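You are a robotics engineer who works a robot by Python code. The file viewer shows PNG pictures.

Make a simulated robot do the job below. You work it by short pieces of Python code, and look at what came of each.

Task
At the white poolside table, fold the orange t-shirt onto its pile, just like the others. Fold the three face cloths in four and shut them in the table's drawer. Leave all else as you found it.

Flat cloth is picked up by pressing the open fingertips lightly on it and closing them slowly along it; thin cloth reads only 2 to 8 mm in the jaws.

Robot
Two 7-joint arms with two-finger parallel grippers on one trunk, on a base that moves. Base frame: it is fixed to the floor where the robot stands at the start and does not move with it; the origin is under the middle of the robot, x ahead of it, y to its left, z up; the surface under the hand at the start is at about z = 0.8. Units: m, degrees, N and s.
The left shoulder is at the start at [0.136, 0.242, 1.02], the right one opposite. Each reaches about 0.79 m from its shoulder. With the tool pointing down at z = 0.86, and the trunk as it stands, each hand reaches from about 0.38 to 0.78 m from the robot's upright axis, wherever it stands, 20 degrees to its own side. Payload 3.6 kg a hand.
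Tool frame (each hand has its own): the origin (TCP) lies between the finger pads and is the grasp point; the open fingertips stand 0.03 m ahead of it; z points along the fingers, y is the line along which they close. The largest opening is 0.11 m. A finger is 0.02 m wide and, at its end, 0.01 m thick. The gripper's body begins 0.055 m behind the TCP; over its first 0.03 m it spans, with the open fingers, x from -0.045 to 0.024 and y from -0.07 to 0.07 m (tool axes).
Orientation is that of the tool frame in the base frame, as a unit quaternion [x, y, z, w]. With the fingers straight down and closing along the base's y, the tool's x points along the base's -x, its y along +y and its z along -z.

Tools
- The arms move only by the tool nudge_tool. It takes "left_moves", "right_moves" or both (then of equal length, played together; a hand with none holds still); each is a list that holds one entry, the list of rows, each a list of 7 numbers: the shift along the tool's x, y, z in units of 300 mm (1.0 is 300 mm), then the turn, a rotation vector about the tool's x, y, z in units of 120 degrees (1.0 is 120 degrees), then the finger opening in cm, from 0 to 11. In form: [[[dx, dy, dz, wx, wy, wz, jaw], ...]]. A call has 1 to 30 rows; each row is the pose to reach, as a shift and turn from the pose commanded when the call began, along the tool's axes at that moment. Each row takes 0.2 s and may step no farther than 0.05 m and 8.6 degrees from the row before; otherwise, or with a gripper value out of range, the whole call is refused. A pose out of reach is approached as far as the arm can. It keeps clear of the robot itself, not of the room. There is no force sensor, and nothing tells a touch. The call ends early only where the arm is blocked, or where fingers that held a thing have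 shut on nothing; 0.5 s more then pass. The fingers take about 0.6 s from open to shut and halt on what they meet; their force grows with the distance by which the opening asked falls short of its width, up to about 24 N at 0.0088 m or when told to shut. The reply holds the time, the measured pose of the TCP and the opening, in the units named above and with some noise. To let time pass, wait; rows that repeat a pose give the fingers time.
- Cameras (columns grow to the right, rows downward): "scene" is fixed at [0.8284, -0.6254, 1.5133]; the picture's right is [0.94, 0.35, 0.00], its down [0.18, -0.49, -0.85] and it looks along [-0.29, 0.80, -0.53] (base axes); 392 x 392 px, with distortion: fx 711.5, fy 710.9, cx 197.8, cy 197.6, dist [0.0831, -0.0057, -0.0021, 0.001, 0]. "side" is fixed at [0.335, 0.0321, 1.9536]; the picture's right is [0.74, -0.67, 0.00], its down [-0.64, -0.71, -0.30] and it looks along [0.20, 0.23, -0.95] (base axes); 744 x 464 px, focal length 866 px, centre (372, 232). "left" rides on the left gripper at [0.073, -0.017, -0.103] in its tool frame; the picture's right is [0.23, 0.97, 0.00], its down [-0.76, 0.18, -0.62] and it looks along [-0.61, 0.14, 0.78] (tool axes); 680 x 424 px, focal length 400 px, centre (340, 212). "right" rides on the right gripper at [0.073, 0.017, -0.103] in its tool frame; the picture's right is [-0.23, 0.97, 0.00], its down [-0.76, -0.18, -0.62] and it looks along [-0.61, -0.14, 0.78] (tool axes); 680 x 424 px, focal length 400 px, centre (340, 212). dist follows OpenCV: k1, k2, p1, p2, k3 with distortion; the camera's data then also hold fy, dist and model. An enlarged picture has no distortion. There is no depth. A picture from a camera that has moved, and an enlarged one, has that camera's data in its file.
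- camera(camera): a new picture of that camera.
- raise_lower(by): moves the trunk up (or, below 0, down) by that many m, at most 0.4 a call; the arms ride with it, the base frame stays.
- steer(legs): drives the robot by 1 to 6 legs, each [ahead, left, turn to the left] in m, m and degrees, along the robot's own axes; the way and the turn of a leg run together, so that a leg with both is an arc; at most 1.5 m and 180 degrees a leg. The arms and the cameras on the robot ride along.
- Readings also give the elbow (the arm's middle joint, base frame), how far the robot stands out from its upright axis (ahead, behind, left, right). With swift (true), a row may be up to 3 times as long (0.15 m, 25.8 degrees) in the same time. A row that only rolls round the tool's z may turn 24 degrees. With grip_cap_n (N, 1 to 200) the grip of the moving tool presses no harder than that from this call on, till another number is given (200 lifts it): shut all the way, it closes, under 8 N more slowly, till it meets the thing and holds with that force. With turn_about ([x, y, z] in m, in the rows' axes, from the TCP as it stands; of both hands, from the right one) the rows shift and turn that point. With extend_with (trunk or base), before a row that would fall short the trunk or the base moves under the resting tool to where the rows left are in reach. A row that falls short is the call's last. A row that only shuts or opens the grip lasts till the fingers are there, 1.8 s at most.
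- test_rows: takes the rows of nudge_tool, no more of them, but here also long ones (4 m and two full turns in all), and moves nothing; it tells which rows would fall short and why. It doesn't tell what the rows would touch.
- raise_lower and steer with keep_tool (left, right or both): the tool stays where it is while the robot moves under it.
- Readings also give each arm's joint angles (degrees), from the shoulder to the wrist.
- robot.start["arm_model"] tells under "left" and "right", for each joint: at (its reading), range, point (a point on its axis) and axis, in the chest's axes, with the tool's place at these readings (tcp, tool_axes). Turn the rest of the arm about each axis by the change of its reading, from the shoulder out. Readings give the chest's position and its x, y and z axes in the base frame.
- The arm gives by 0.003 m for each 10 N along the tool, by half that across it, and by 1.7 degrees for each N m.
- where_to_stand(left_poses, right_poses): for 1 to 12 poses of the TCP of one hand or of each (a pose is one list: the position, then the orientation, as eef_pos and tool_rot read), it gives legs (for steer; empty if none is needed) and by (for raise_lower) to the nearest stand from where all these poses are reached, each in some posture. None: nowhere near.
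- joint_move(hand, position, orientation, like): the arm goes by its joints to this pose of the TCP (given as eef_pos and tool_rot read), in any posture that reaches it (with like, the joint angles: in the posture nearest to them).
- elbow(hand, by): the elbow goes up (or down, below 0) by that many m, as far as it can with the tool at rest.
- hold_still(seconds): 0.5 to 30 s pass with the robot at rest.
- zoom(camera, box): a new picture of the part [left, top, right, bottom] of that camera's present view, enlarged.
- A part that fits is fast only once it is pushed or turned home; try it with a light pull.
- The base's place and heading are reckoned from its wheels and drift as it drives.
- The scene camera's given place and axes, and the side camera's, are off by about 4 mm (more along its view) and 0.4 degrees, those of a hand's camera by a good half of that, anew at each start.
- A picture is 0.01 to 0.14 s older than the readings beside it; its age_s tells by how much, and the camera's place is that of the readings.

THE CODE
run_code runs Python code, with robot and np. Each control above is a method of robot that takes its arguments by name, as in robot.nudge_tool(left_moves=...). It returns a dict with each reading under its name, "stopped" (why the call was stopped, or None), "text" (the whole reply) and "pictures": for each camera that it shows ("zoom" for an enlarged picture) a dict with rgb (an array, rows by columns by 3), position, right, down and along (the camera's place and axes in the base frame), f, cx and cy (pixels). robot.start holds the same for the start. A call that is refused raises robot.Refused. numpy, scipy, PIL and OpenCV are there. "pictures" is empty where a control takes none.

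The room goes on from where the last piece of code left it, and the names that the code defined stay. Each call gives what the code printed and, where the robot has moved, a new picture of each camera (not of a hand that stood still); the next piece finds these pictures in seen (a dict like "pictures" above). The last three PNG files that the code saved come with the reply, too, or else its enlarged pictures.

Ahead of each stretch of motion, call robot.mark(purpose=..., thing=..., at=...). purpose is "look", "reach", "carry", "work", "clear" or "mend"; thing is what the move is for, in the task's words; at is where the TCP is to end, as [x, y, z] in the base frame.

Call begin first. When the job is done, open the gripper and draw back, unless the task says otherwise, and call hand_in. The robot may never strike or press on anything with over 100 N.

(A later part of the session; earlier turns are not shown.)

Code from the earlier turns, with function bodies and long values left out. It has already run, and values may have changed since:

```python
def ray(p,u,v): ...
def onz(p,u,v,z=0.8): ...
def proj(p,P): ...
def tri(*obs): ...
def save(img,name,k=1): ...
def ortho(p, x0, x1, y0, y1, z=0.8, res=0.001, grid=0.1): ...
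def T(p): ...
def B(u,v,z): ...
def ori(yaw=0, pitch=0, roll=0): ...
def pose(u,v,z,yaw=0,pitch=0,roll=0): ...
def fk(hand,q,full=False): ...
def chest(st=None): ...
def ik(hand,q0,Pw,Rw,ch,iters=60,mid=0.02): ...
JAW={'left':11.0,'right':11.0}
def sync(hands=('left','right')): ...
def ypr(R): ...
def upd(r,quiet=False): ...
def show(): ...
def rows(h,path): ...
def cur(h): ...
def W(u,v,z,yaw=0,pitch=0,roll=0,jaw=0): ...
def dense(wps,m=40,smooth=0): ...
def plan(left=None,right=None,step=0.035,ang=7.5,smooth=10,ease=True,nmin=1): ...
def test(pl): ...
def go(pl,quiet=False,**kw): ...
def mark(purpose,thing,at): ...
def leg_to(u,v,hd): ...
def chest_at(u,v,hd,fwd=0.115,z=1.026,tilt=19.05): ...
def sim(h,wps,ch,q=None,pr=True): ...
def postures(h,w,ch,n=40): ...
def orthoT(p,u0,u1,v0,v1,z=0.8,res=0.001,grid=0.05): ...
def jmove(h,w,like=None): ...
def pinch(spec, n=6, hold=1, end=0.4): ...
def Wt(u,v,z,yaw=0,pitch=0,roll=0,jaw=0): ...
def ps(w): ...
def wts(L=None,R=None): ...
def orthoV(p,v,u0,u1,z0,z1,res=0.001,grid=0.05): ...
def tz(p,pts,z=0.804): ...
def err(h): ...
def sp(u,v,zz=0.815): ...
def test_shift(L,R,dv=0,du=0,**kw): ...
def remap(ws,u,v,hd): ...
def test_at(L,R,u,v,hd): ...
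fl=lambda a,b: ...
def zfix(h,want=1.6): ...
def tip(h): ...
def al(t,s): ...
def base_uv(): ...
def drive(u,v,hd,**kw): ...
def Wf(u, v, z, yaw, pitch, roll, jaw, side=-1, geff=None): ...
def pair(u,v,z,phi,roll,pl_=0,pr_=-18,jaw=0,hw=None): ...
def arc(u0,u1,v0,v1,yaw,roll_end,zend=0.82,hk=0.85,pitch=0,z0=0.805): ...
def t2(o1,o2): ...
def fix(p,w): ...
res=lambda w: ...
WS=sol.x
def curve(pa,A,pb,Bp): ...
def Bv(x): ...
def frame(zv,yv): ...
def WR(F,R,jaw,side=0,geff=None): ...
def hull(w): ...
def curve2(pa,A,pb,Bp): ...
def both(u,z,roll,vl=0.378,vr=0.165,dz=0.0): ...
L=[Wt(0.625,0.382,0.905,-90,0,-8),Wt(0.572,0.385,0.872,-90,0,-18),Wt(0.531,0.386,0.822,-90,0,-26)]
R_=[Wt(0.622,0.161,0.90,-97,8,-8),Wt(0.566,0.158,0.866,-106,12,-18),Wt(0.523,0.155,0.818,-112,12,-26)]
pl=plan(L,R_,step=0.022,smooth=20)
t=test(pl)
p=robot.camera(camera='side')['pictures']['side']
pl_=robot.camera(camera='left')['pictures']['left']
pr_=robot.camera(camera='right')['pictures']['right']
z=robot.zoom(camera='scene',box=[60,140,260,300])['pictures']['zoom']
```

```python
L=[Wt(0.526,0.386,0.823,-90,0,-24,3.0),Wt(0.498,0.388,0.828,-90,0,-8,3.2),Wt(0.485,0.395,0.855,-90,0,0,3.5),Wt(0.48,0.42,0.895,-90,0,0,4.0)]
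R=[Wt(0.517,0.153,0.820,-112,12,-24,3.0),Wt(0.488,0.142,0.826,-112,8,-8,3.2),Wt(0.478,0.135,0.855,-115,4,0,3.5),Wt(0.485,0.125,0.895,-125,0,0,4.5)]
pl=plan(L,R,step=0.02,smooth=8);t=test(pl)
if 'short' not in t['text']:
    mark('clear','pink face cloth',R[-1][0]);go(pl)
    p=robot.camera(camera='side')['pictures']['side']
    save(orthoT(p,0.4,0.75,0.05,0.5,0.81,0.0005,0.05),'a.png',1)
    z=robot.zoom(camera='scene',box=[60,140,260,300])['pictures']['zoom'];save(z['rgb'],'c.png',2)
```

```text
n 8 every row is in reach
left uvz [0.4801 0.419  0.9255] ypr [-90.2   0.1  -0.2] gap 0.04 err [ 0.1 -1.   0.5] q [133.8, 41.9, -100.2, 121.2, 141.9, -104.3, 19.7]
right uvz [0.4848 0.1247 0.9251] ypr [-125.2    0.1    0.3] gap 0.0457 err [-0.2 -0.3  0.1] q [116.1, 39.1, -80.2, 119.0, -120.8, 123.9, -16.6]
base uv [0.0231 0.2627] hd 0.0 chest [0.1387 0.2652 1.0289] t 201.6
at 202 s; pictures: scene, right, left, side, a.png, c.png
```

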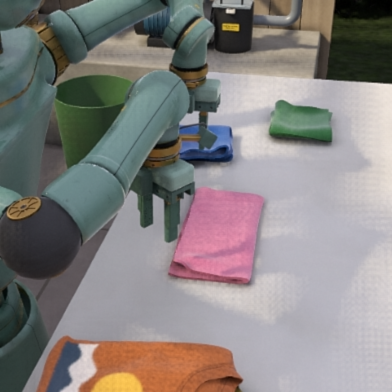

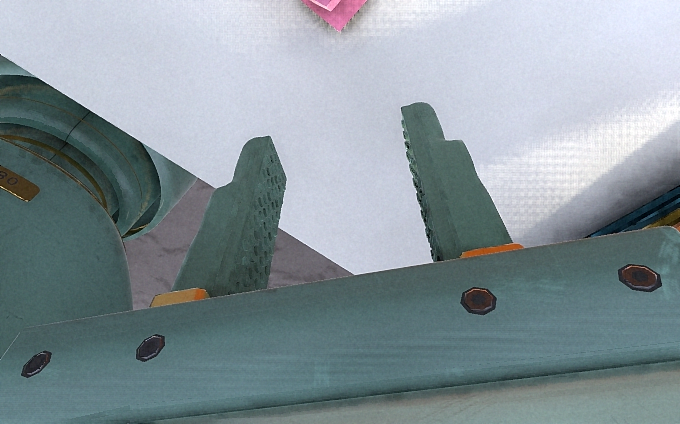

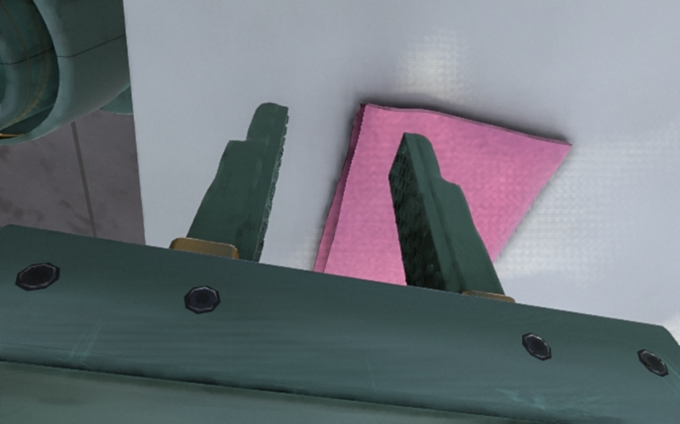

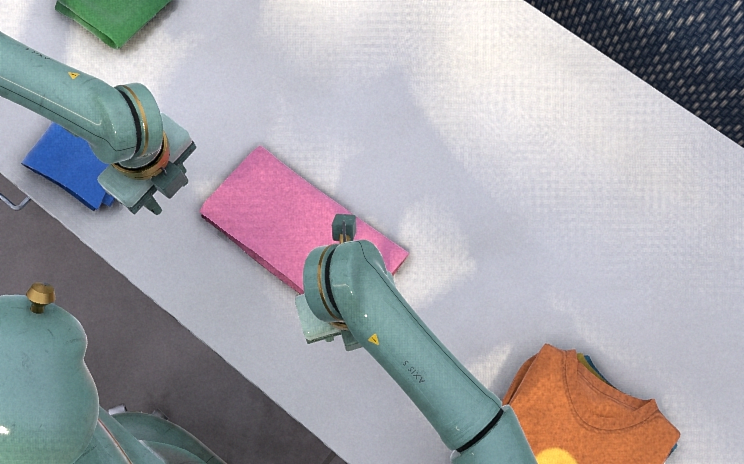

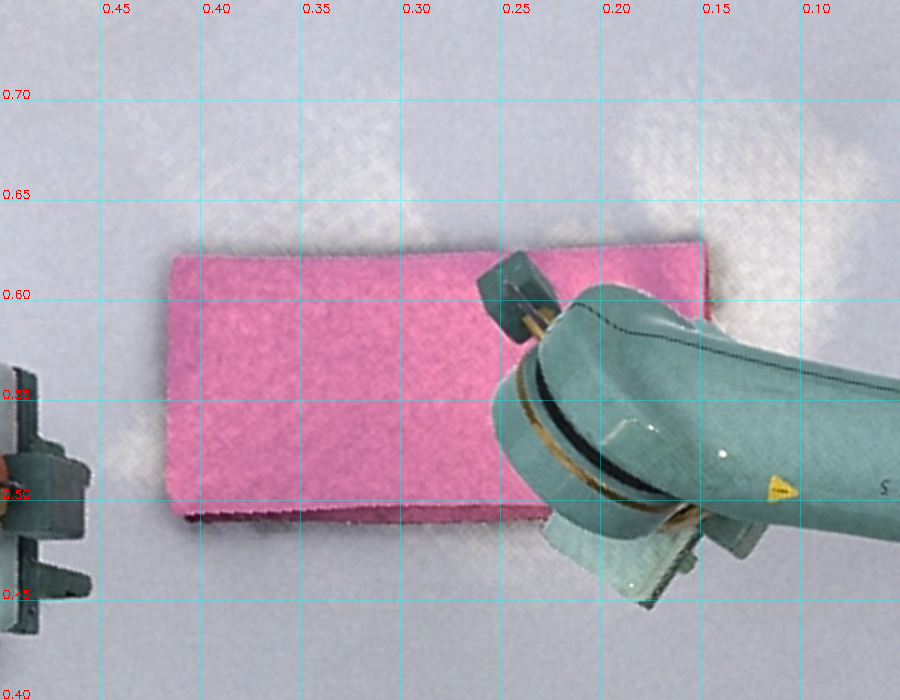

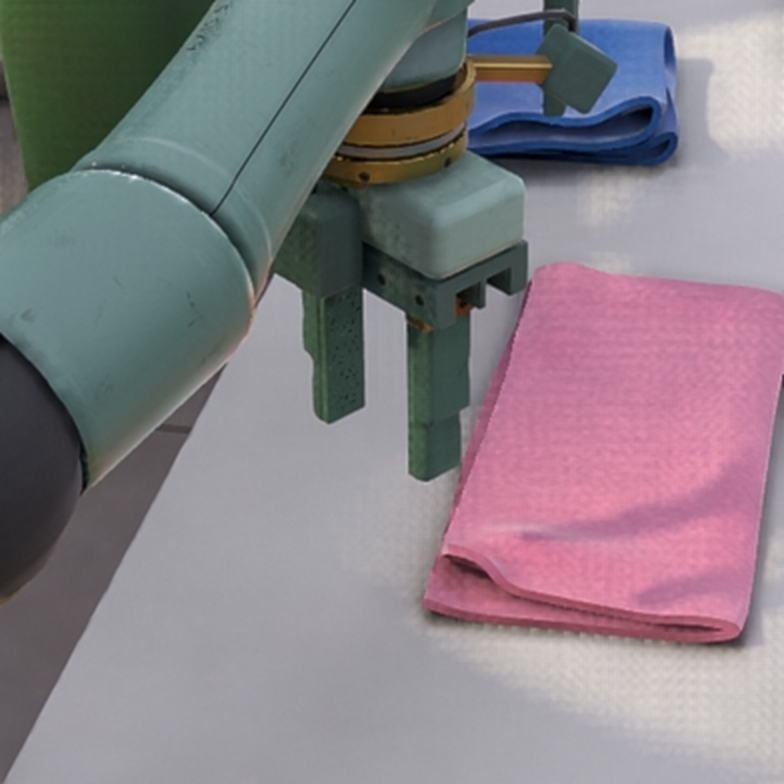

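```python
tz(seen['left'],[(366,104),(571,145),(470,122)],0.812);tz(seen['left'],[(361,103),(315,272)],0.804)
tz(seen['right'],[(340,32),(333,10)],0.804)
tz(seen['side'],[(261,146),(201,212),(409,252)],0.808)
sc=fix(seen['scene'],WS);tz(sc,[(168,272),(248,284),(263,197),(196,189)],0.805)
def second_left(uc,ve,vo,zi=0.807,yaw=-178,pitch=0):
    vi=ve-0.044
    A=[Wf(uc-0.02,vi+0.01,0.875,-140,pitch,-3,5,1),Wf(uc,vi,0.835,yaw,pitch,-7,5,1),Wf(uc,vi,zi+0.003,yaw,pitch,-7,5,1)]
    C=[Wf(uc,vi,zi,yaw,pitch,-r,g,1,max(g,1.4)) for g,r in((4.3,8),(3.6,10),(2.9,12),(2.2,14),(1.3,16),(0,16.5))]
    return A,C
A,C=second_left(0.56,0.413,0.143)
for w in A+C[-1:]: print(T(w[0]).round(3),hull(w)[:4].round(3).tolist())
Rr=[Wt(0.47,0.07,0.92,-120,0,0,4.5),Wt(0.44,-0.03,0.945,-110,0,0,4.5),Wt(0.41,-0.10,0.95,-100,0,0,4.5)]
pl=plan(A,Rr);t=test(pl)
F=[Wt(0.56,0.36,0.85,-178,0,-14,0),Wt(0.56,0.28,0.89,-178,0,0,0),Wt(0.56,0.21,0.865,-178,0,10,0),Wt(0.56,0.174,0.837,-178,0,15,0),Wt(0.56,0.14,0.845,-178,0,3,4),Wt(0.56,0.135,0.89,-178,0,0,4)]
test(plan(A+C[-1:]+F,Rr+[Rr[-1]]*7))
```

```text
(366, 104) [0.499  0.4031 0.812 ]
(571, 145) [0.6281 0.4056 0.812 ]
(470, 122) [0.5614 0.406  0.812 ]
(361, 103) [0.4973 0.3997 0.804 ]
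(315, 272) [0.4979 0.2513 0.804 ]
(340, 32) [0.4981 0.1367 0.804 ]
(333, 10) [0.5036 0.1464 0.804 ]
(261, 146) [0.6224 0.4113 0.808 ]
(201, 212) [0.4942 0.411  0.808 ]
(409, 252) [0.6305 0.1481 0.808 ]
(168, 272) [0.497  0.1516 0.805 ]
(248, 284) [0.6291 0.1435 0.805 ]
(263, 197) [0.625  0.4136 0.805 ]
(196, 189) [0.4934 0.4208 0.805 ]
[0.523 0.399 0.904] [[0.494, 0.418, 0.872], [0.539, 0.365, 0.876], [0.509, 0.431, 0.872], [0.554, 0.378, 0.876]]
[0.559 0.397 0.862] [[0.548, 0.428, 0.828], [0.55, 0.359, 0.836], [0.568, 0.429, 0.828], [0.57, 0.359, 0.836]]
[0.559 0.397 0.837] [[0.548, 0.428, 0.803], [0.55, 0.359, 0.811], [0.568, 0.429, 0.803], [0.57, 0.359, 0.811]]
[0.559 0.384 0.834] [[0.549, 0.385, 0.802], [0.55, 0.366, 0.808], [0.569, 0.386, 0.802], [0.57, 0.366, 0.808]]
n 15 every row is in reach
n 27 every row is in reach
at 202 s; pictures: scene, side
```

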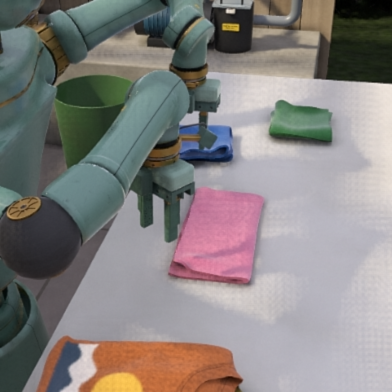

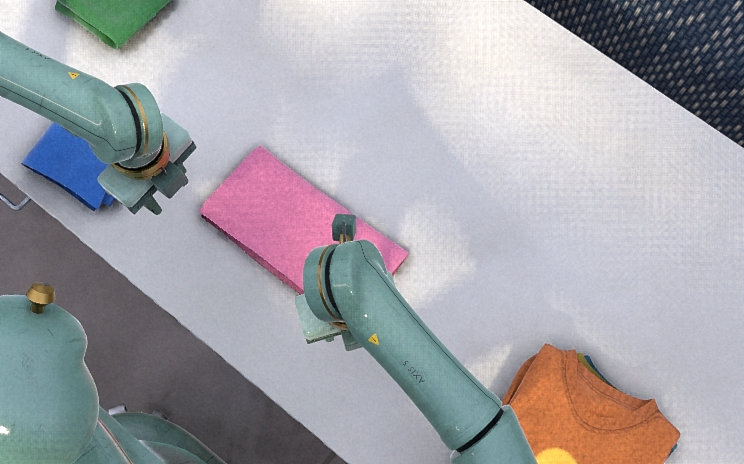

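```python
A,C=second_left(0.561,0.407,0.139)
pl=plan(A,Rr);t=test(pl)
if 'short' not in t['text']:
    mark('reach','pink face cloth',A[-1][0]);r=go(pl);print(err('left'))
    save(r['pictures']['left']['rgb'],'a.png',1.4)
```

```text
n 15 every row is in reach
left uvz [0.5601 0.3909 0.837 ] ypr [-178.1    0.1   -7.1] gap 0.05 err [ 0.1 -0.6  0.3] q [99.8, 36.0, -77.9, 104.7, 123.8, -112.0, -73.7]
right uvz [ 0.4092 -0.1005  0.9798] ypr [-99.9  -0.3   0.2] gap 0.0457 err [-0.8 -0.5 -0.2] q [137.5, 83.1, -88.3, 127.6, -124.9, 144.5, -88.6]
base uv [0.0231 0.2627] hd 0.0 chest [0.1385 0.2651 1.029 ] t 205.1
0.27034903588896153
Traceback (most recent call last):
  File "code128", line 5, in <module>
    save(r['pictures']['left']['rgb'],'a.png',1.4)
         ~~~~~~~~~~~~~^^^^^^^^
KeyError: 'left'
at 205 s; pictures: scene, right, left, side
```

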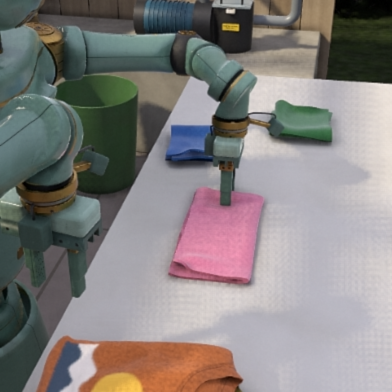

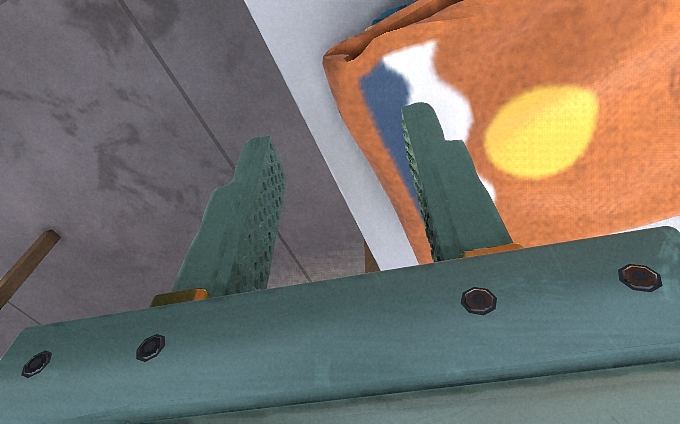

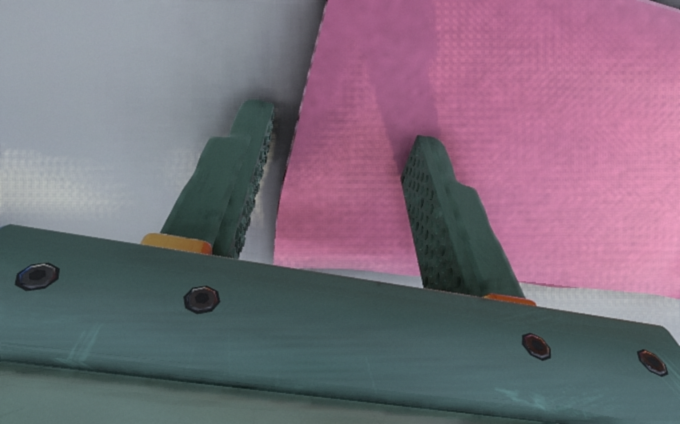

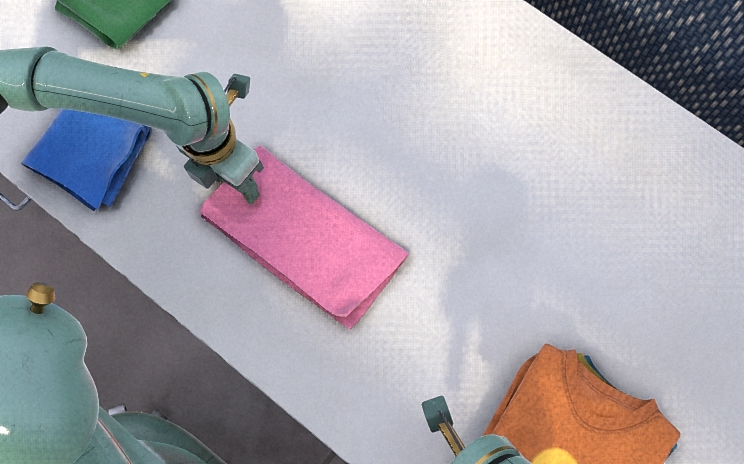

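```python
mark('work','pink face cloth',C[-1][0])
r=go({'left':[Wf(0.561,0.363,0.807,-178,0,-7,5,1)]},True);e=err('left');print(e)
zi=0.807+(e-1.8)/1000 if abs(e-1.8)>0.7 else 0.807
zi=float(np.clip(zi,0.8055,0.8085));print(zi)
A,C=second_left(0.561,0.407,0.139,zi)
r=go({'left':C+[C[-1]]})
save(robot.camera(camera='left')['pictures']['left']['rgb'],'a.png',1.4)
```

```text
2.4703490358890523
0.807
left uvz [0.5607 0.3779 0.8356] ypr [-177.9   -0.2  -16.4] gap 0.0083 err [ 0.2 -0.3  1.8] q [94.2, 38.0, -72.0, 106.1, 120.0, -104.2, -79.4]
right uvz [ 0.4093 -0.1004  0.9799] ypr [-100.    -0.1    0.2] gap 0.0457 err [-0.7 -0.4 -0.1] q [137.5, 83.0, -88.4, 127.6, -125.0, 144.6, -88.4]
base uv [0.0231 0.2627] hd 0.0 chest [0.1383 0.2651 1.0289] t 207.2
at 207 s; pictures: scene, left, side, a.png
```

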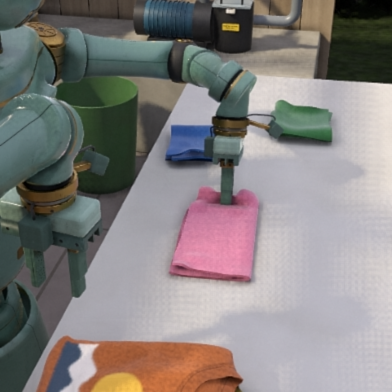

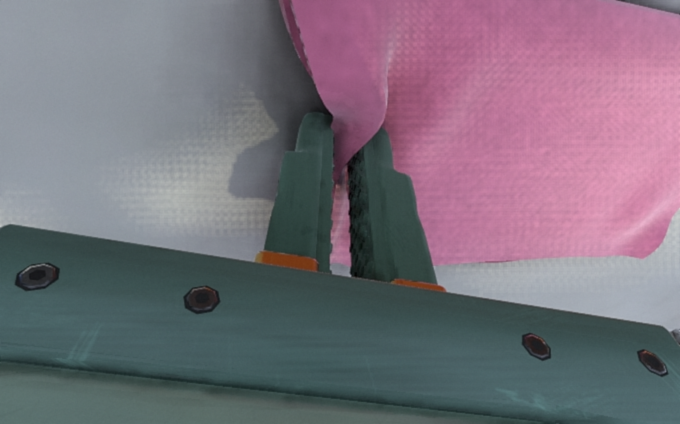

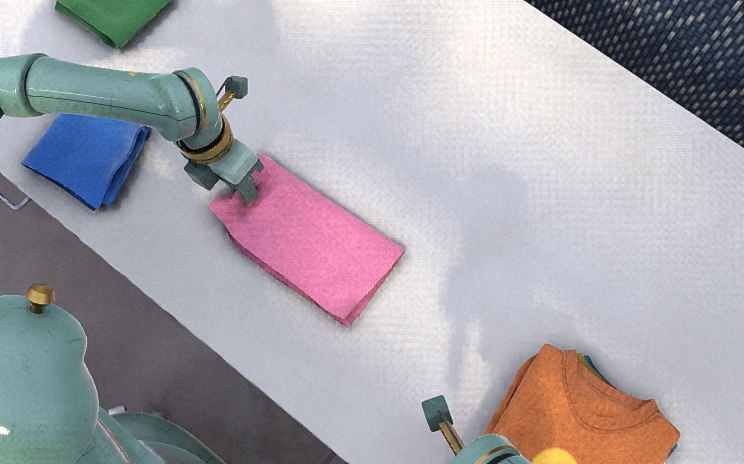

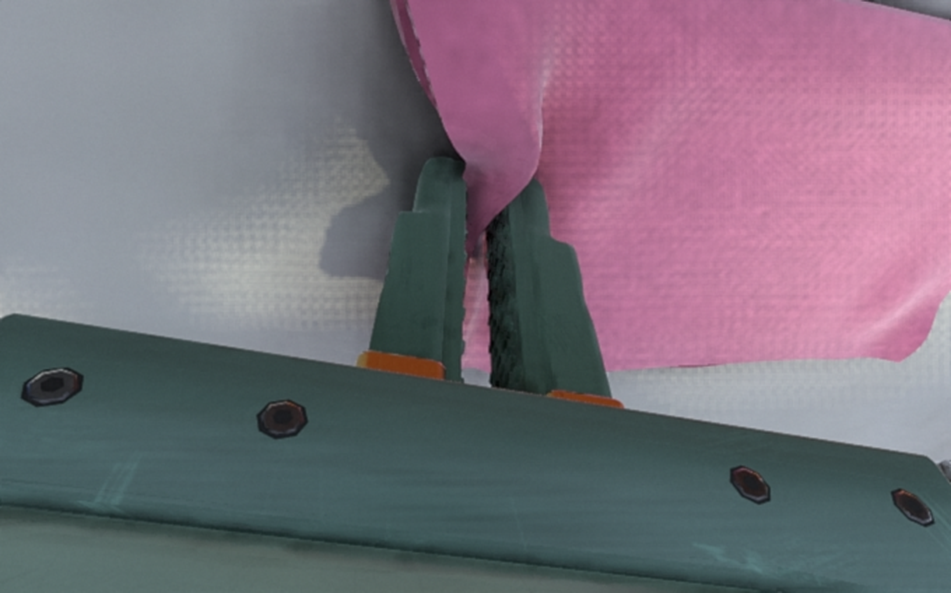

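```python
uc=0.562
F=[Wt(uc,0.352,0.845,-178,0,-13,0),Wt(uc,0.315,0.88,-178,0,-6,0),Wt(uc,0.27,0.892,-178,0,2,0),Wt(uc+0.001,0.215,0.872,-178,0,10,0),Wt(uc+0.001,0.177,0.838,-178,0,15,0)]
pl=plan(F,None,step=0.024,smooth=14);t=test(pl)
if 'short' not in t['text']:
    mark('work','pink face cloth',F[-1][0]);r=go(pl)
    z=robot.zoom(camera='scene',box=[130,170,290,310])['pictures']['zoom'];save(z['rgb'],'c.png',2)
    p=robot.camera(camera='side')['pictures']['side']
    save(orthoT(p,0.4,0.75,0.05,0.5,0.81,0.0005,0.05),'a.png',1)
```

```text
n 12 every row is in reach
left uvz [0.5632 0.1692 0.8674] ypr [-178.     0.1   14.9] gap 0.0072 err [-0.1 -0.1  0.4] q [115.8, -18.0, -95.1, 53.3, 141.2, -128.4, -61.7]
right uvz [ 0.4096 -0.1003  0.9798] ypr [-100.    -0.1    0.2] gap 0.0457 err [-0.4 -0.3 -0.2] q [137.5, 83.0, -88.4, 127.6, -125.0, 144.6, -88.4]
base uv [0.0231 0.2627] hd 0.0 chest [0.1385 0.265  1.0289] t 210.2
at 210 s; pictures: scene, left, side, c.png, a.png
```

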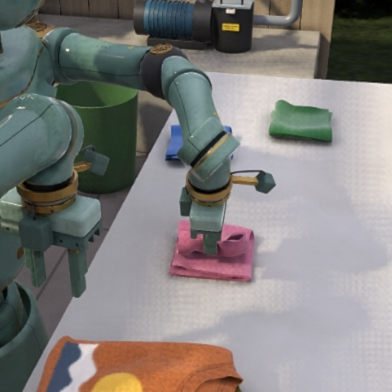

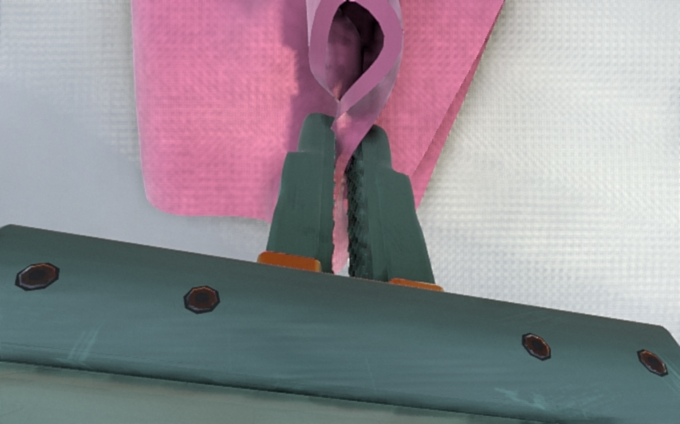

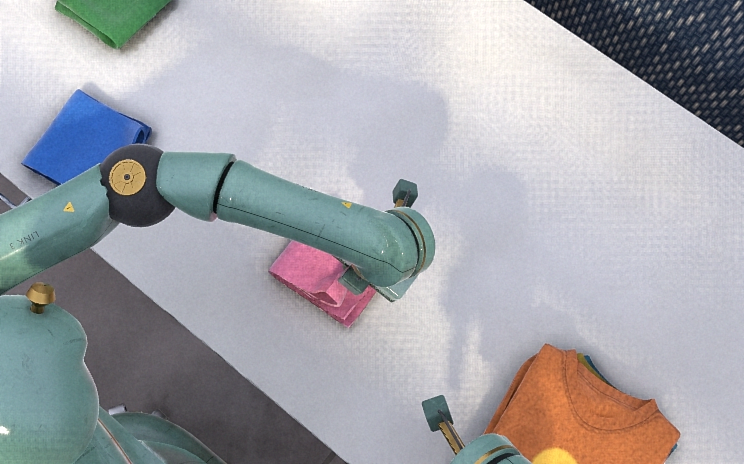

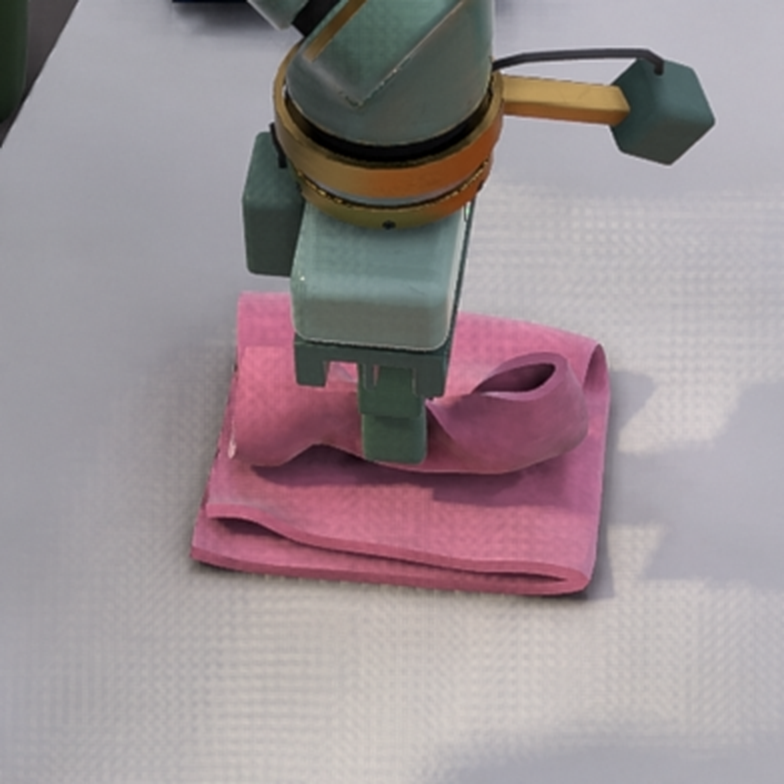

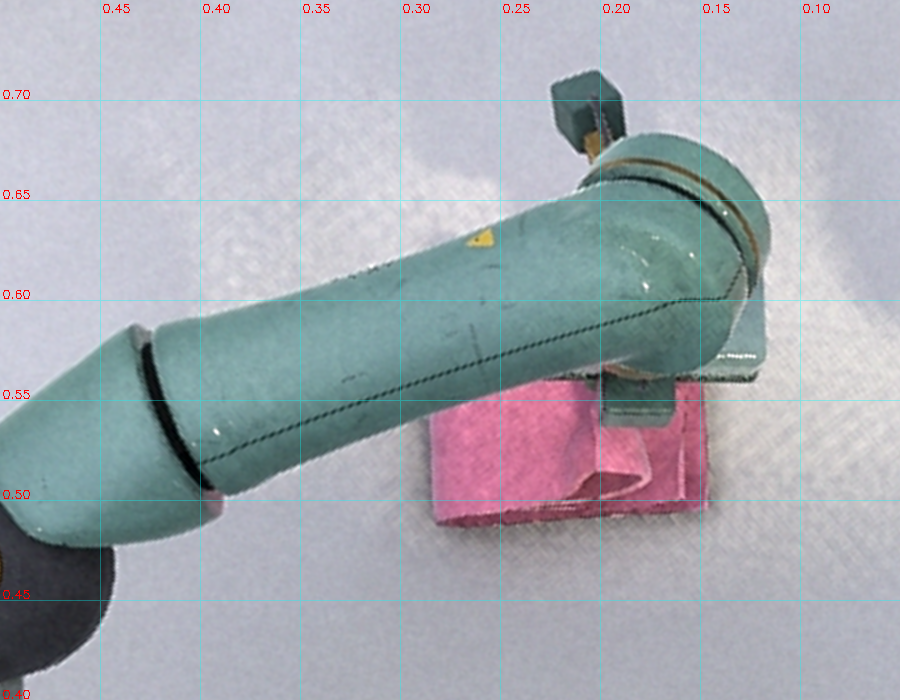

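```python
uc=0.563
Rl=[Wt(uc,0.173,0.838,-178,0,13,4),Wt(uc,0.143,0.842,-178,0,3,4),Wt(uc,0.138,0.865,-178,0,0,4),Wt(uc-0.005,0.16,0.90,-178,0,-3,4)]
pl=plan(Rl,None,step=0.018,smooth=8);t=test(pl)
if 'short' not in t['text']:
    mark('clear','pink face cloth',Rl[-1][0]);r=go(pl)
    z=robot.zoom(camera='scene',box=[130,170,290,310])['pictures']['zoom'];save(z['rgb'],'c.png',2)
```

```text
n 8 every row is in reach
left uvz [0.5579 0.161  0.9301] ypr [-177.7    0.1   -2.8] gap 0.0403 err [-0.1 -0.5  0.1] q [117.9, -7.3, -83.2, 67.2, 136.7, -118.0, -62.3]
right uvz [ 0.4096 -0.1005  0.9796] ypr [-100.    -0.2    0.3] gap 0.0457 err [-0.4 -0.5 -0.4] q [137.5, 83.0, -88.4, 127.6, -125.0, 144.6, -88.4]
base uv [0.0231 0.2627] hd 0.0 chest [0.1385 0.265  1.0289] t 212.2
at 212 s; pictures: scene, left, side, c.png
```

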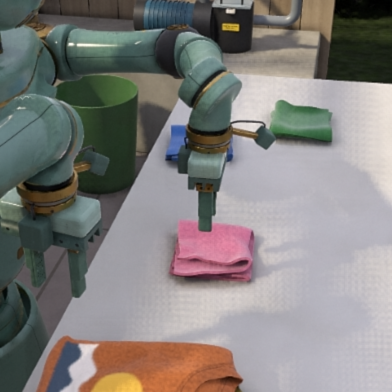

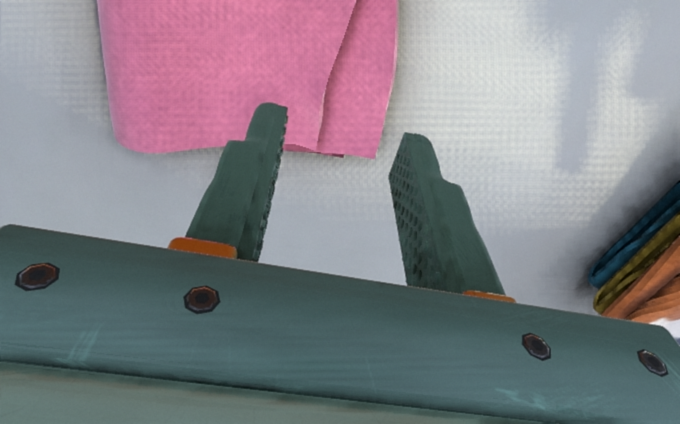

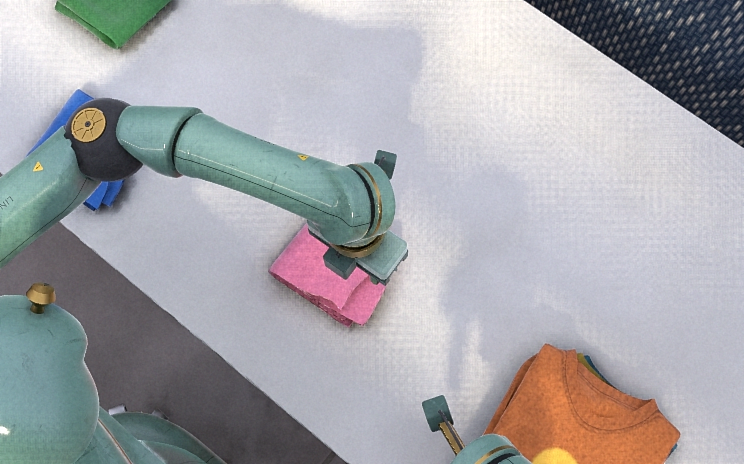

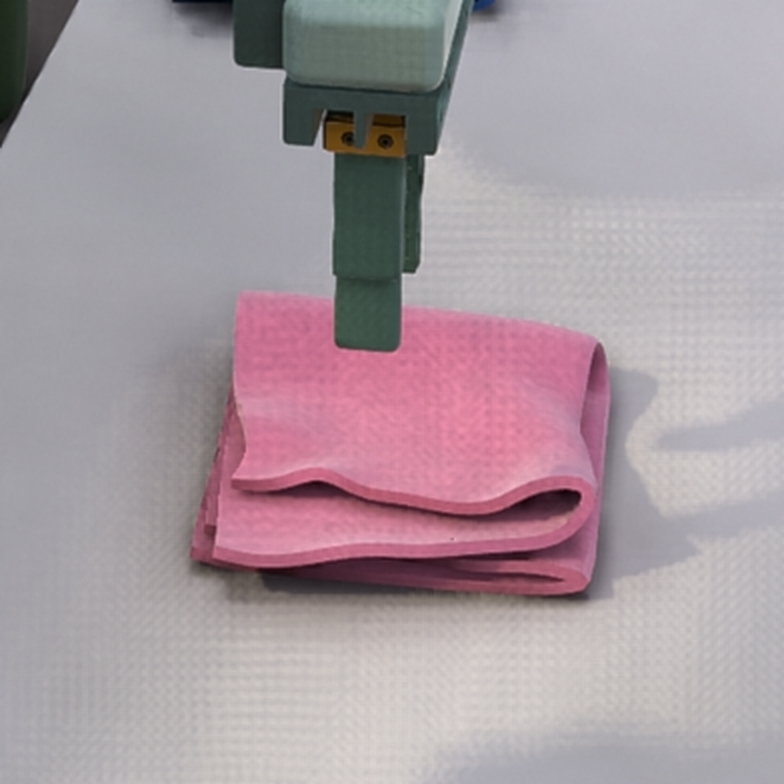

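```python
def Rh(tau,psi=0):
    # handle frame: fingers tau from vertical toward +u, swung psi toward +v; y up-forward
    t=np.radians(tau);z=np.array([np.sin(t),0,-np.cos(t)]);y=np.array([np.cos(t),0,np.sin(t)])
    z=z*np.cos(np.radians(psi))+np.array([0,1,0])*np.sin(np.radians(psi))
    return frame(z,y)
def WH(u,v,z,tau,psi,jaw): return (B(u,v,z),Rh(tau,psi),jaw)
def seq(tau=60,psi=10,pull=0.22):
    S={}
    S['open']=[Wt(0.47,0.5,0.92,-130,0,-15,4),Wt(0.33,0.72,0.86,-90,0,-35,4),WH(0.27,0.735,0.72,tau,psi,4),WH(0.325,0.735,0.685,tau,psi,4),WH(0.325-pull,0.735,0.685,tau,psi,4),WH(0.28-pull,0.735,0.72,tau,psi,4)]
    S['blue']=[Wt(0.18,0.78,0.84,-110,0,-30,4),Wt(0.40,0.70,0.88,-170,0,-12,4),Wt(0.47,0.65,0.81,-180,0,-14,4),Wt(0.44,0.64,0.94,-180,0,-14,0),Wt(0.27,0.63,0.90,-180,0,-14,0),Wt(0.26,0.62,0.78,-180,0,-14,0),Wt(0.26,0.68,0.67,-180,0,-18,0),Wt(0.26,0.70,0.84,-180,0,-10,4)]
    S['green']=[Wt(0.5,0.69,0.9,-180,-10,5,4),Wt(0.675,0.68,0.81,-180,-15,14,4),Wt(0.62,0.72,0.94,-180,-15,14,4),Wt(0.28,0.85,0.90,-180,0,14,4),Wt(0.26,0.86,0.78,-180,0,14,4),Wt(0.26,0.8,0.67,-180,0,18,4),Wt(0.28,0.78,0.84,-180,0,5,4)]
    S['pink']=[Wt(0.45,0.55,0.9,-180,0,-5,4),Wt(0.56,0.27,0.81,-180,0,-14,4),Wt(0.54,0.3,0.94,-180,0,-14,4),Wt(0.28,0.62,0.90,-180,0,-14,4),Wt(0.26,0.68,0.69,-180,0,-18,0),Wt(0.26,0.70,0.84,-180,0,-10,4)]
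    return S
import time
t0=time.time()
S=seq()
for (u,v,hd) in [(0.023,0.263,0),(-0.06,0.263,0),(0.023,0.18,0),(-0.03,0.2,0),(-0.03,0.2,15),(0.0,0.2,25),(-0.02,0.27,15),(-0.05,0.22,5),(0.03,0.15,20)]:
    ch=chest_at(u,v,hd);q=None;o=[]
    for k,w in S.items():
        q,e=sim('left',w,ch,q,False);o.append('%s %.3f'%(k,e))
    print((u,v,hd),o,round(time.time()-t0))
```

```text
(0.023, 0.263, 0) ['open 0.026', 'blue 0.108', 'green 0.000', 'pink 0.088'] 1
(-0.06, 0.263, 0) ['open 0.028', 'blue 0.069', 'green 0.106', 'pink 0.129'] 3
(0.023, 0.18, 0) ['open 0.137', 'blue 0.047', 'green 0.000', 'pink 0.000'] 4
(-0.03, 0.2, 0) ['open 0.011', 'blue 0.000', 'green 0.000', 'pink 0.062'] 5
(-0.03, 0.2, 15) ['open 0.000', 'blue 0.061', 'green 0.163', 'pink 0.181'] 7
(0.0, 0.2, 25) ['open 0.000', 'blue 0.089', 'green 0.224', 'pink 0.242'] 9
(-0.02, 0.27, 15) ['open 0.017', 'blue 0.079', 'green 0.206', 'pink 0.224'] 11
(-0.05, 0.22, 5) ['open 0.017', 'blue 0.000', 'green 0.040', 'pink 0.136'] 12
(0.03, 0.15, 20) ['open 0.000', 'blue 0.054', 'green 0.157', 'pink 0.152'] 14
at 212 s; pictures: none, as the robot has not moved
```

```python
for (u,v,hd) in [(-0.03,0.2,0),(0.0,0.18,0)]:
    print((u,v,hd));ch=chest_at(u,v,hd);q=None
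    for k,w in S.items():
        print(k);q,e=sim('left',w,ch,q,True)
```

```text
(-0.03, 0.2, 0)
open
  left [0.4641 0.505  0.949 ] q [ 121.   72.  -81.  119.  136. -110.  -45.] err 0.0000 elbow [0.23 0.73 1.05]
  left [0.3128 0.72   0.8846] q [117. 132. -89. 132. 112. -76. -68.] err 0.0000 elbow [-0.08  0.69  0.99]
  left [0.27  0.735 0.72 ] q [ 121.  147. -136.  124.   56.   -6.  -92.] err 0.0001 elbow [-0.14  0.63  0.95]
  left [0.325 0.735 0.685] q [ 137.  144. -144.  118.   41.  -13.  -78.] err 0.0001 elbow [-0.1   0.64  0.89]
  left [0.105 0.735 0.685] q [  97.  147. -147.  111.   30.   38.  -89.] err 0.0097 elbow [-0.15  0.62  1.05]
  left [0.06  0.735 0.72 ] q [  86.  147. -147.  111.   29.   51.  -93.] err 0.0106 elbow [-0.14  0.62  1.1 ]
blue
  left [0.1659 0.7851 0.866 ] q [ 20. 145. -95. 114.  21.  61. -69.] err 0.0001 elbow [0.1  0.64 1.26]
  left [0.3989 0.7061 0.9093] q [  8. 143. -32. 101. -34.  65. -38.] err 0.0002 elbow [0.17 0.64 1.25]
  left [0.47   0.6573 0.8391] q [-10. 129.  -4.  94. -53.  65. -26.] err 0.0000 elbow [0.22 0.69 1.17]
  left [0.44   0.6473 0.9691] q [ 12. 129.  -4.  97. -64.  90. -27.] err 0.0000 elbow [0.16 0.69 1.21]
  left [0.27   0.6373 0.9291] q [ 60. 133. -46. 130. -74.  87. -24.] err 0.0000 elbow [-0.01  0.68  1.18]
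  left [0.26   0.6273 0.8091] q [ 62. 123. -68. 136. -89.  67. -10.] err 0.0000 elbow [0.01 0.72 1.13]
  left [0.26   0.6893 0.6985] q [ 58. 110. -84. 115. -82.  53. -25.] err 0.0000 elbow [0.05 0.74 1.08]
  left [0.26   0.7052 0.8695] q [ 59. 130. -60. 123. -81.  78. -30.] err 0.0000 elbow [-0.    0.7   1.17]
green
  left [0.4948 0.6874 0.9294] q [  0. 118.  14.  98. -97.  85.  -8.] err 0.0000 elbow [0.18 0.71 1.15]
  left [0.6675 0.6727 0.8381] q [-47. 141.  35.  60. -88.  66.  -3.] err 0.0000 elbow [0.34 0.63 1.1 ]
  left [0.6125 0.7127 0.9681] q [-25. 133.  31.  69. -94.  83. -15.] err 0.0000 elbow [0.28 0.66 1.16]
  left [0.28   0.8427 0.9291] q [  58.  127.  -51.  106. -104.   88.  -36.] err 0.0000 elbow [0.01 0.7  1.16]
  left [0.26   0.8527 0.8091] q [  60.  121.  -71.  109. -108.   68.  -23.] err 0.0000 elbow [0.02 0.72 1.13]
  left [0.26   0.7907 0.6985] q [  51.  110.  -79.  118. -134.   57.   13.] err 0.0000 elbow [0.06 0.74 1.09]
  left [0.28   0.7774 0.8699] q [ 53. 128. -56. 116. -93.  76. -26.] err 0.0000 elbow [0.02 0.7  1.17]
pink
  left [0.45   0.5526 0.9299] q [ -4. 122.  24. 112. -85.  88.   5.] err 0.0000 elbow [0.2  0.7  1.17]
  left [0.56   0.2773 0.8391] q [ -66.  147.   83.   95. -103.   82.   37.] err 0.0623 elbow [0.38 0.59 1.04]
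  left [0.54   0.3073 0.9691] q [ -54.  147.   90.   91. -101.  104.   27.] err 0.0599 elbow [0.37 0.59 1.1 ]
  left [0.28   0.6273 0.9291] q [ -35.   70.   84.  130. -127.  148.  -31.] err 0.0037 elbow [0.04 0.74 0.97]
  left [0.26   0.6893 0.7185] q [ -41.   55.   52.  117. -126.  106.  -36.] err 0.0000 elbow [-0.03  0.71  0.93]
  left [0.26   0.7052 0.8695] q [ -53.   60.   87.  123. -129.  133.  -42.] err 0.0000 elbow [-0.02  0.73  0.98]
(0.0, 0.18, 0)
open
  left [0.4641 0.505  0.949 ] q [ 122.   78.  -81.  124.  139. -111.  -46.] err 0.0000 elbow [0.22 0.72 1.04]
  left [0.3128 0.72   0.8846] q [121. 137. -89. 130. 117. -81. -75.] err 0.0000 elbow [-0.07  0.66  0.98]
  left [0.27  0.735 0.72 ] q [ 115.  147. -133.  121.  138.   -5. -172.] err 0.0270 elbow [-0.11  0.61  0.97]
  left [0.325 0.735 0.685] q [ 116.  130. -144.  115.   99.   15. -137.] err 0.0155 elbow [-0.05  0.67  0.97]
  left [0.105 0.735 0.685] q [  97.  147. -147.  105.   22.   45.  -84.] err 0.0112 elbow [-0.12  0.6   1.05]
  left [0.06  0.735 0.72 ] q [  87.  147. -147.  104.   22.   57.  -88.] err 0.0148 elbow [-0.11  0.6   1.09]
blue
  left [0.1659 0.7851 0.866 ] q [  25.  143. -100.  108.   16.   64.  -70.] err 0.0000 elbow [0.11 0.63 1.25]
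  left [0.3989 0.7061 0.9093] q [ 12. 144. -39. 103. -33.  65. -44.] err 0.0002 elbow [0.19 0.62 1.26]
  left [0.47   0.6573 0.8391] q [ -3. 128. -13.  98. -52.  64. -30.] err 0.0000 elbow [0.23 0.67 1.18]
  left [0.44   0.6473 0.9691] q [ 20. 130. -14. 100. -63.  89. -31.] err 0.0000 elbow [0.16 0.66 1.22]
  left [0.27   0.6373 0.9291] q [ 64. 138. -53. 129. -74.  88. -32.] err 0.0000 elbow [-0.01  0.65  1.18]
  left [0.26   0.6273 0.8091] q [ 70. 128. -76. 135. -89.  70. -18.] err 0.0000 elbow [0.01 0.68 1.13]
  left [0.26   0.6893 0.6985] q [ 67. 114. -93. 114. -81.  55. -32.] err 0.0000 elbow [0.06 0.72 1.09]
  left [0.26   0.7052 0.8695] q [ 63. 134. -66. 122. -81.  79. -37.] err 0.0000 elbow [0.   0.66 1.17]
green
  left [0.4948 0.6874 0.9294] q [  13.  112.    5.  102. -102.   90.  -12.] err 0.0000 elbow [0.18 0.71 1.14]
  left [0.6675 0.6727 0.8381] q [-41. 135.  32.  69. -91.  64.  -0.] err 0.0000 elbow [0.35 0.63 1.11]
  left [0.6125 0.7127 0.9681] q [-18. 128.  25.  75. -95.  82. -15.] err 0.0000 elbow [0.28 0.66 1.17]
  left [0.28   0.8427 0.9291] q [  60.  131.  -57.  105. -101.   85.  -41.] err 0.0000 elbow [0.02 0.67 1.17]
  left [0.26   0.8527 0.8091] q [  64.  124.  -77.  106. -106.   66.  -29.] err 0.0000 elbow [0.03 0.7  1.13]
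  left [0.26   0.7907 0.6985] q [  56.  114.  -87.  117. -132.   52.   10.] err 0.0000 elbow [0.07 0.72 1.1 ]
  left [0.28   0.7774 0.8699] q [ 55. 132. -62. 115. -91.  73. -32.] err 0.0000 elbow [0.03 0.67 1.18]
pink
  left [0.45   0.5526 0.9299] q [  7. 118.  15. 117. -88.  91.   3.] err 0.0000 elbow [0.19 0.69 1.16]
  left [0.56   0.2773 0.8391] q [ -62.  147.   79.   98. -101.   83.   38.] err 0.0002 elbow [0.41 0.57 1.06]
  left [0.54   0.3073 0.9691] q [-38. 144.  70.  99. -83.  89.  30.] err 0.0002 elbow [0.36 0.58 1.16]
  left [0.28   0.6273 0.9291] q [ -41.   64.   92.  130. -132.  155.  -43.] err 0.0001 elbow [0.04 0.71 0.96]
  left [0.26   0.6893 0.7185] q [ -44.   50.   57.  115. -128.  109.  -44.] err 0.0000 elbow [-0.02  0.68  0.92]
  left [0.26   0.7052 0.8695] q [ -57.   55.   91.  122. -129.  133.  -49.] err 0.0000 elbow [-0.02  0.69  0.98]
at 212 s; pictures: none, as the robot has not moved
```

```python
def tat(L,u,v,hd,h='left'):
    r=robot.test_rows(**{h+'_moves':rows(h,remap(L,u,v,hd))});return r['text'].replace('\n',' ')
def seq2(tau=50,psi=10,pull=0.22,Y=0):
    s=1 if Y==0 else -1   # sign: roll that points the fingers to -v ; pitch that points them to +u
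    S={}
    S['open']=[Wt(0.47,0.5,0.92,-130,0,-15,4),Wt(0.33,0.72,0.86,-90,0,-35,4),WH(0.28,0.735,0.73,tau,psi,4),WH(0.325,0.735,0.69,tau,psi,4),WH(0.325-pull,0.735,0.69,tau,psi,4),WH(0.29-pull,0.735,0.73,tau,psi,4),Wt(0.16,0.78,0.83,-90+s*20,0,-25,4)]
    S['blue']=[Wt(0.40,0.70,0.88,Y-s*20,0,s*12,4),Wt(0.47,0.65,0.81,Y,0,s*14,4),Wt(0.44,0.65,0.94,Y,0,s*14,0),Wt(0.26,0.67,0.90,Y,0,s*14,0),Wt(0.25,0.66,0.78,Y,0,s*14,0),Wt(0.25,0.72,0.67,Y,0,s*18,0),Wt(0.26,0.73,0.84,Y,0,s*10,4)]
    S['green']=[Wt(0.40,0.70,0.88,Y-s*20,0,0,4),Wt(0.675,0.68,0.81,Y,s*15,-s*14,4),Wt(0.62,0.72,0.94,Y,s*15,-s*14,4),Wt(0.26,0.85,0.90,Y,0,-s*14,4),Wt(0.25,0.86,0.78,Y,0,-s*14,4),Wt(0.25,0.8,0.67,Y,0,-s*18,4),Wt(0.26,0.78,0.84,Y,0,-s*5,4)]
    S['pink']=[Wt(0.40,0.68,0.88,Y-s*20,0,0,4),Wt(0.56,0.27,0.81,Y,0,s*14,4),Wt(0.54,0.3,0.94,Y,0,s*14,4),Wt(0.40,0.62,0.94,Y,0,s*14,4),Wt(0.25,0.66,0.85,Y,0,s*14,4),Wt(0.25,0.72,0.69,Y,0,s*18,0),Wt(0.26,0.73,0.84,Y,0,s*10,4)]
    return S
for st in [(0.023,0.263,0),(-0.03,0.2,0),(-0.05,0.24,0),(-0.03,0.2,12),(0.0,0.18,15)]:
    for Y in(0,-180):
        S=seq2(Y=Y)
        print(st,Y)
        t=tat(S['open'],*st);print('   open',t[:260])
        if 'short' in t: break
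        for k in('blue','green','pink'): print('  ',k,tat(S['open']+S[k],*st)[:260])
```

```text
(0.023, 0.263, 0) 0
   open left hand would fall short: row 2, 3, 4, 5, 6, 7 (row 2: joint 4 at its end (1 is at the shoulder); short by 0.202 m and 34.0 degrees; another posture of the arm reaches the last pose; with extend_with the robot looks for a place from which the rows are in rea
(-0.03, 0.2, 0) 0
   open every row is in reach
   blue left hand would fall short: row 8, 9, 10, 11, 12, 13, 14 (row 8: joint 2 at its end (1 is at the shoulder); short by 0.266 m and 66.0 degrees; another posture of the arm reaches the last pose; with extend_with the robot looks for a place from which the rows ar
   green left hand would fall short: row 8, 9, 10, 11, 12, 13, 14 (row 8: joint 2 at its end (1 is at the shoulder); short by 0.266 m and 58.0 degrees; another posture of the arm reaches the last pose; with extend_with the robot looks for a place from which the rows ar
   pink left hand would fall short: row 8, 9, 10, 11, 12, 13, 14 (row 8: joint 2 at its end (1 is at the shoulder); short by 0.272 m and 58.0 degrees; another posture of the arm reaches the last pose; with extend_with the robot looks for a place from which the rows ar
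(-0.03, 0.2, 0) -180
   open every row is in reach
   blue left hand would fall short: row 8, 9, 10, 11, 12, 13, 14 (row 8: joint 2 at its end (1 is at the shoulder); short by 0.242 m and 47.0 degrees; another posture of the arm reaches the last pose; with extend_with the robot looks for a place from which the rows ar
   green left hand would fall short: row 8, 9, 10, 11, 12, 13, 14 (row 8: joint 2 at its end (1 is at the shoulder); short by 0.249 m and 51.0 degrees; another posture of the arm reaches the last pose; with extend_with the robot looks for a place from which the rows ar
   pink left hand would fall short: row 8, 9, 10, 11, 12, 13, 14 (row 8: joint 2 at its end (1 is at the shoulder); short by 0.256 m and 51.0 degrees; another posture of the arm reaches the last pose; with extend_with the robot looks for a place from which the rows ar
(-0.05, 0.24, 0) 0
   open left hand would fall short: row 5, 7 (row 5: joint 2, 3 at its end (1 is at the shoulder); short by 0.01 m and 0.0 degrees; another posture of the arm reaches the last pose; with extend_with the robot looks for a place from which the rows are in reach)
(-0.03, 0.2, 12) 0
   open left hand would fall short: row 7 (row 7: joint 2 at its end (1 is at the shoulder); short by 0.018 m and 3.0 degrees; another posture of the arm reaches the last pose; with extend_with the robot looks for a place from which the rows are in reach)
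(0.0, 0.18, 15) 0
   open every row is in reach
   blue every row is in reach
   green left hand would fall short: row 9, 10 (row 9: joint 1, 2 at its end (1 is at the shoulder); short by 0.043 m and 4.0 degrees; another posture of the arm reaches the last pose; with extend_with the robot looks for a place from which the rows are in reach)
   pink left hand would fall short: row 9, 10, 11 (row 9: joint 2, 7 at its end (1 is at the shoulder); short by 0.282 m and 17.0 degrees; another posture of the arm reaches the last pose; with extend_with the robot looks for a place from which the rows are in reach)
(0.0, 0.18, 15) -180
   open every row is in reach
   blue every row is in reach
   green left hand would fall short: row 9, 10 (row 9: joint 1, 2 at its end (1 is at the shoulder); short by 0.047 m and 4.0 degrees; another posture of the arm reaches the last pose; with extend_with the robot looks for a place from which the rows are in reach)
   pink left hand would fall short: row 9, 10, 11 (row 9: joint 2 at its end (1 is at the shoulder); short by 0.166 m and 9.0 degrees; another posture of the arm reaches the last pose; with extend_with the robot looks for a place from which the rows are in reach)
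at 212 s; pictures: scene, side
```

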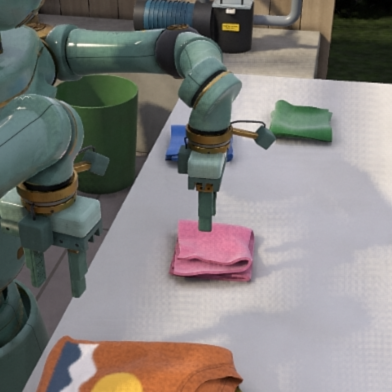

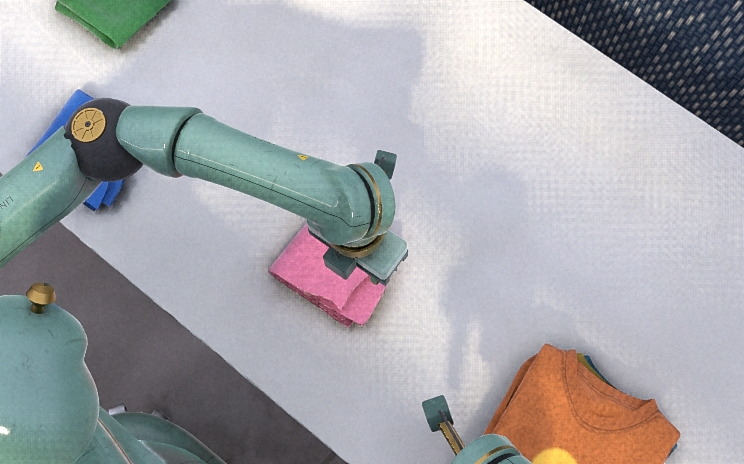

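```python
import itertools,re
def seq3(tau,psi,pull=0.22,Y=0,var=0):
    S=seq2(tau,psi,pull,Y);s=1 if Y==0 else -1
    zt=T(Rh(tau,psi).apply([0,0,1]))
    H0=np.array([0.325,0.735,0.69]);H1=H0-[pull,0,0]
    O=[Wt(0.47,0.5,0.92,-130,0,-15,4),WH(0.30,0.76,0.88,tau*0.7,psi*0.7,4),WH(*(H0-0.06*zt),tau,psi,4),WH(*H0,tau,psi,4),WH(*H1,tau,psi,4),WH(*(H1-0.05*zt),tau,psi,4)]
    if var==0: O+=[WH(0.13,0.78,0.84,tau*0.6,psi*0.6,4)]
    else: O+=[WH(0.12,0.78,0.81,tau,psi,4),WH(0.29,0.76,0.87,tau*0.7,psi*0.7,4)]
    S['open']=O;return S
t0=time.time();res=[]
for st,tau,psi in itertools.product([(-0.03,0.2,0),(-0.03,0.2,12),(0.0,0.15,15),(-0.06,0.2,5)],(45,60),(-35,-15,10,35)):
    o=[]
    for var in(0,1):
        S=seq3(tau,psi,var=var,Y=-180)
        t=tat(S['open']+S['green'][:2],*st)
        m=re.search(r'\(row (\d+): ([^;(]*).*?short by ([\d.]+)',t)
        o.append('ok' if 'short' not in t else (m.groups() if m else t[:80]))
    print(st,tau,psi,o)
    if time.time()-t0>200: break
print(time.time()-t0)
```

```text
(-0.03, 0.2, 0) 45 -35 ['ok', ('7', 'joint 5 at its end ', '0.058')]
(-0.03, 0.2, 0) 45 -15 [('5', 'joint 2, 7 at its end ', '0.024'), ('5', 'joint 2, 7 at its end ', '0.024')]
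(-0.03, 0.2, 0) 45 10 ['ok', 'ok']
(-0.03, 0.2, 0) 45 35 [('3', 'joint 4 at its end ', '0.133'), ('3', 'joint 4 at its end ', '0.133')]
(-0.03, 0.2, 0) 60 -35 [('6', 'joint 5 at its end ', '0.036'), ('6', 'joint 5 at its end ', '0.036')]
(-0.03, 0.2, 0) 60 -15 ['ok', 'ok']
(-0.03, 0.2, 0) 60 10 ['ok', 'ok']
(-0.03, 0.2, 0) 60 35 [('3', 'joint 4 at its end ', '0.155'), ('3', 'joint 4 at its end ', '0.155')]
(-0.03, 0.2, 12) 45 -35 [('9', 'joint 1, 2 at its end ', '0.053'), ('10', 'joint 1, 2 at its end ', '0.053')]
(-0.03, 0.2, 12) 45 -15 ['ok', 'ok']
(-0.03, 0.2, 12) 45 10 [('9', 'joint 1, 2 at its end ', '0.053'), ('10', 'joint 1, 2 at its end ', '0.053')]
(-0.03, 0.2, 12) 45 35 [('3', 'joint 4 at its end ', '0.104'), ('3', 'joint 4 at its end ', '0.104')]
(-0.03, 0.2, 12) 60 -35 [('9', 'joint 1, 2 at its end ', '0.053'), ('7', 'joint 5 at its end ', '0.048')]
(-0.03, 0.2, 12) 60 -15 ['ok', 'ok']
(-0.03, 0.2, 12) 60 10 [('8', 'joint 2, 5 at its end ', '0.194'), 'ok']
(-0.03, 0.2, 12) 60 35 [('3', 'joint 4 at its end ', '0.151'), ('3', 'joint 4 at its end ', '0.151')]
(0.0, 0.15, 15) 45 -35 [('9', 'joint 1, 2 at its end ', '0.045'), ('7', 'joint 5 at its end ', '0.024')]
(0.0, 0.15, 15) 45 -15 ['ok', 'ok']
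(0.0, 0.15, 15) 45 10 [('9', 'joint 1, 2 at its end ', '0.045'), 'ok']
(0.0, 0.15, 15) 45 35 [('9', 'joint 1, 2 at its end ', '0.045'), ('10', 'joint 1, 2 at its end ', '0.045')]
(0.0, 0.15, 15) 60 -35 [('6', 'joint 5 at its end ', '0.019'), ('6', 'joint 5 at its end ', '0.019')]
(0.0, 0.15, 15) 60 -15 [('9', 'joint 1, 2 at its end ', '0.045'), ('10', 'joint 1, 2 at its end ', '0.045')]
(0.0, 0.15, 15) 60 10 ['ok', 'ok']
(0.0, 0.15, 15) 60 35 [('8', 'joint 2, 5 at its end ', '0.175'), ('10', 'joint 1, 2 at its end ', '0.045')]
(-0.06, 0.2, 5) 45 -35 [('9', 'joint 1, 2 at its end ', '0.02'), ('10', 'joint 1, 2 at its end ', '0.02')]
(-0.06, 0.2, 5) 45 -15 [('9', 'joint 1, 2 at its end ', '0.02'), 'ok']
(-0.06, 0.2, 5) 45 10 [('9', 'joint 1, 2 at its end ', '0.02'), ('10', 'joint 1, 2 at its end ', '0.02')]
(-0.06, 0.2, 5) 45 35 [('7', 'joint 4 at its end ', '0.124'), ('7', 'joint 4 at its end ', '0.052')]
(-0.06, 0.2, 5) 60 -35 [('9', 'joint 1, 2 at its end ', '0.02'), ('7', 'joint 5 at its end ', '0.067')]
(-0.06, 0.2, 5) 60 -15 [('9', 'joint 1, 2 at its end ', '0.02'), 'ok']
(-0.06, 0.2, 5) 60 10 [('4', 'joint 2, 3 at its end ', '0.025'), ('4', 'joint 2, 3 at its end ', '0.025')]
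(-0.06, 0.2, 5) 60 35 [('8', 'joint 2 at its end ', '0.286'), ('8', 'joint 4 at its end ', '0.125')]
20.717395305633545
at 212 s; pictures: scene, side
```

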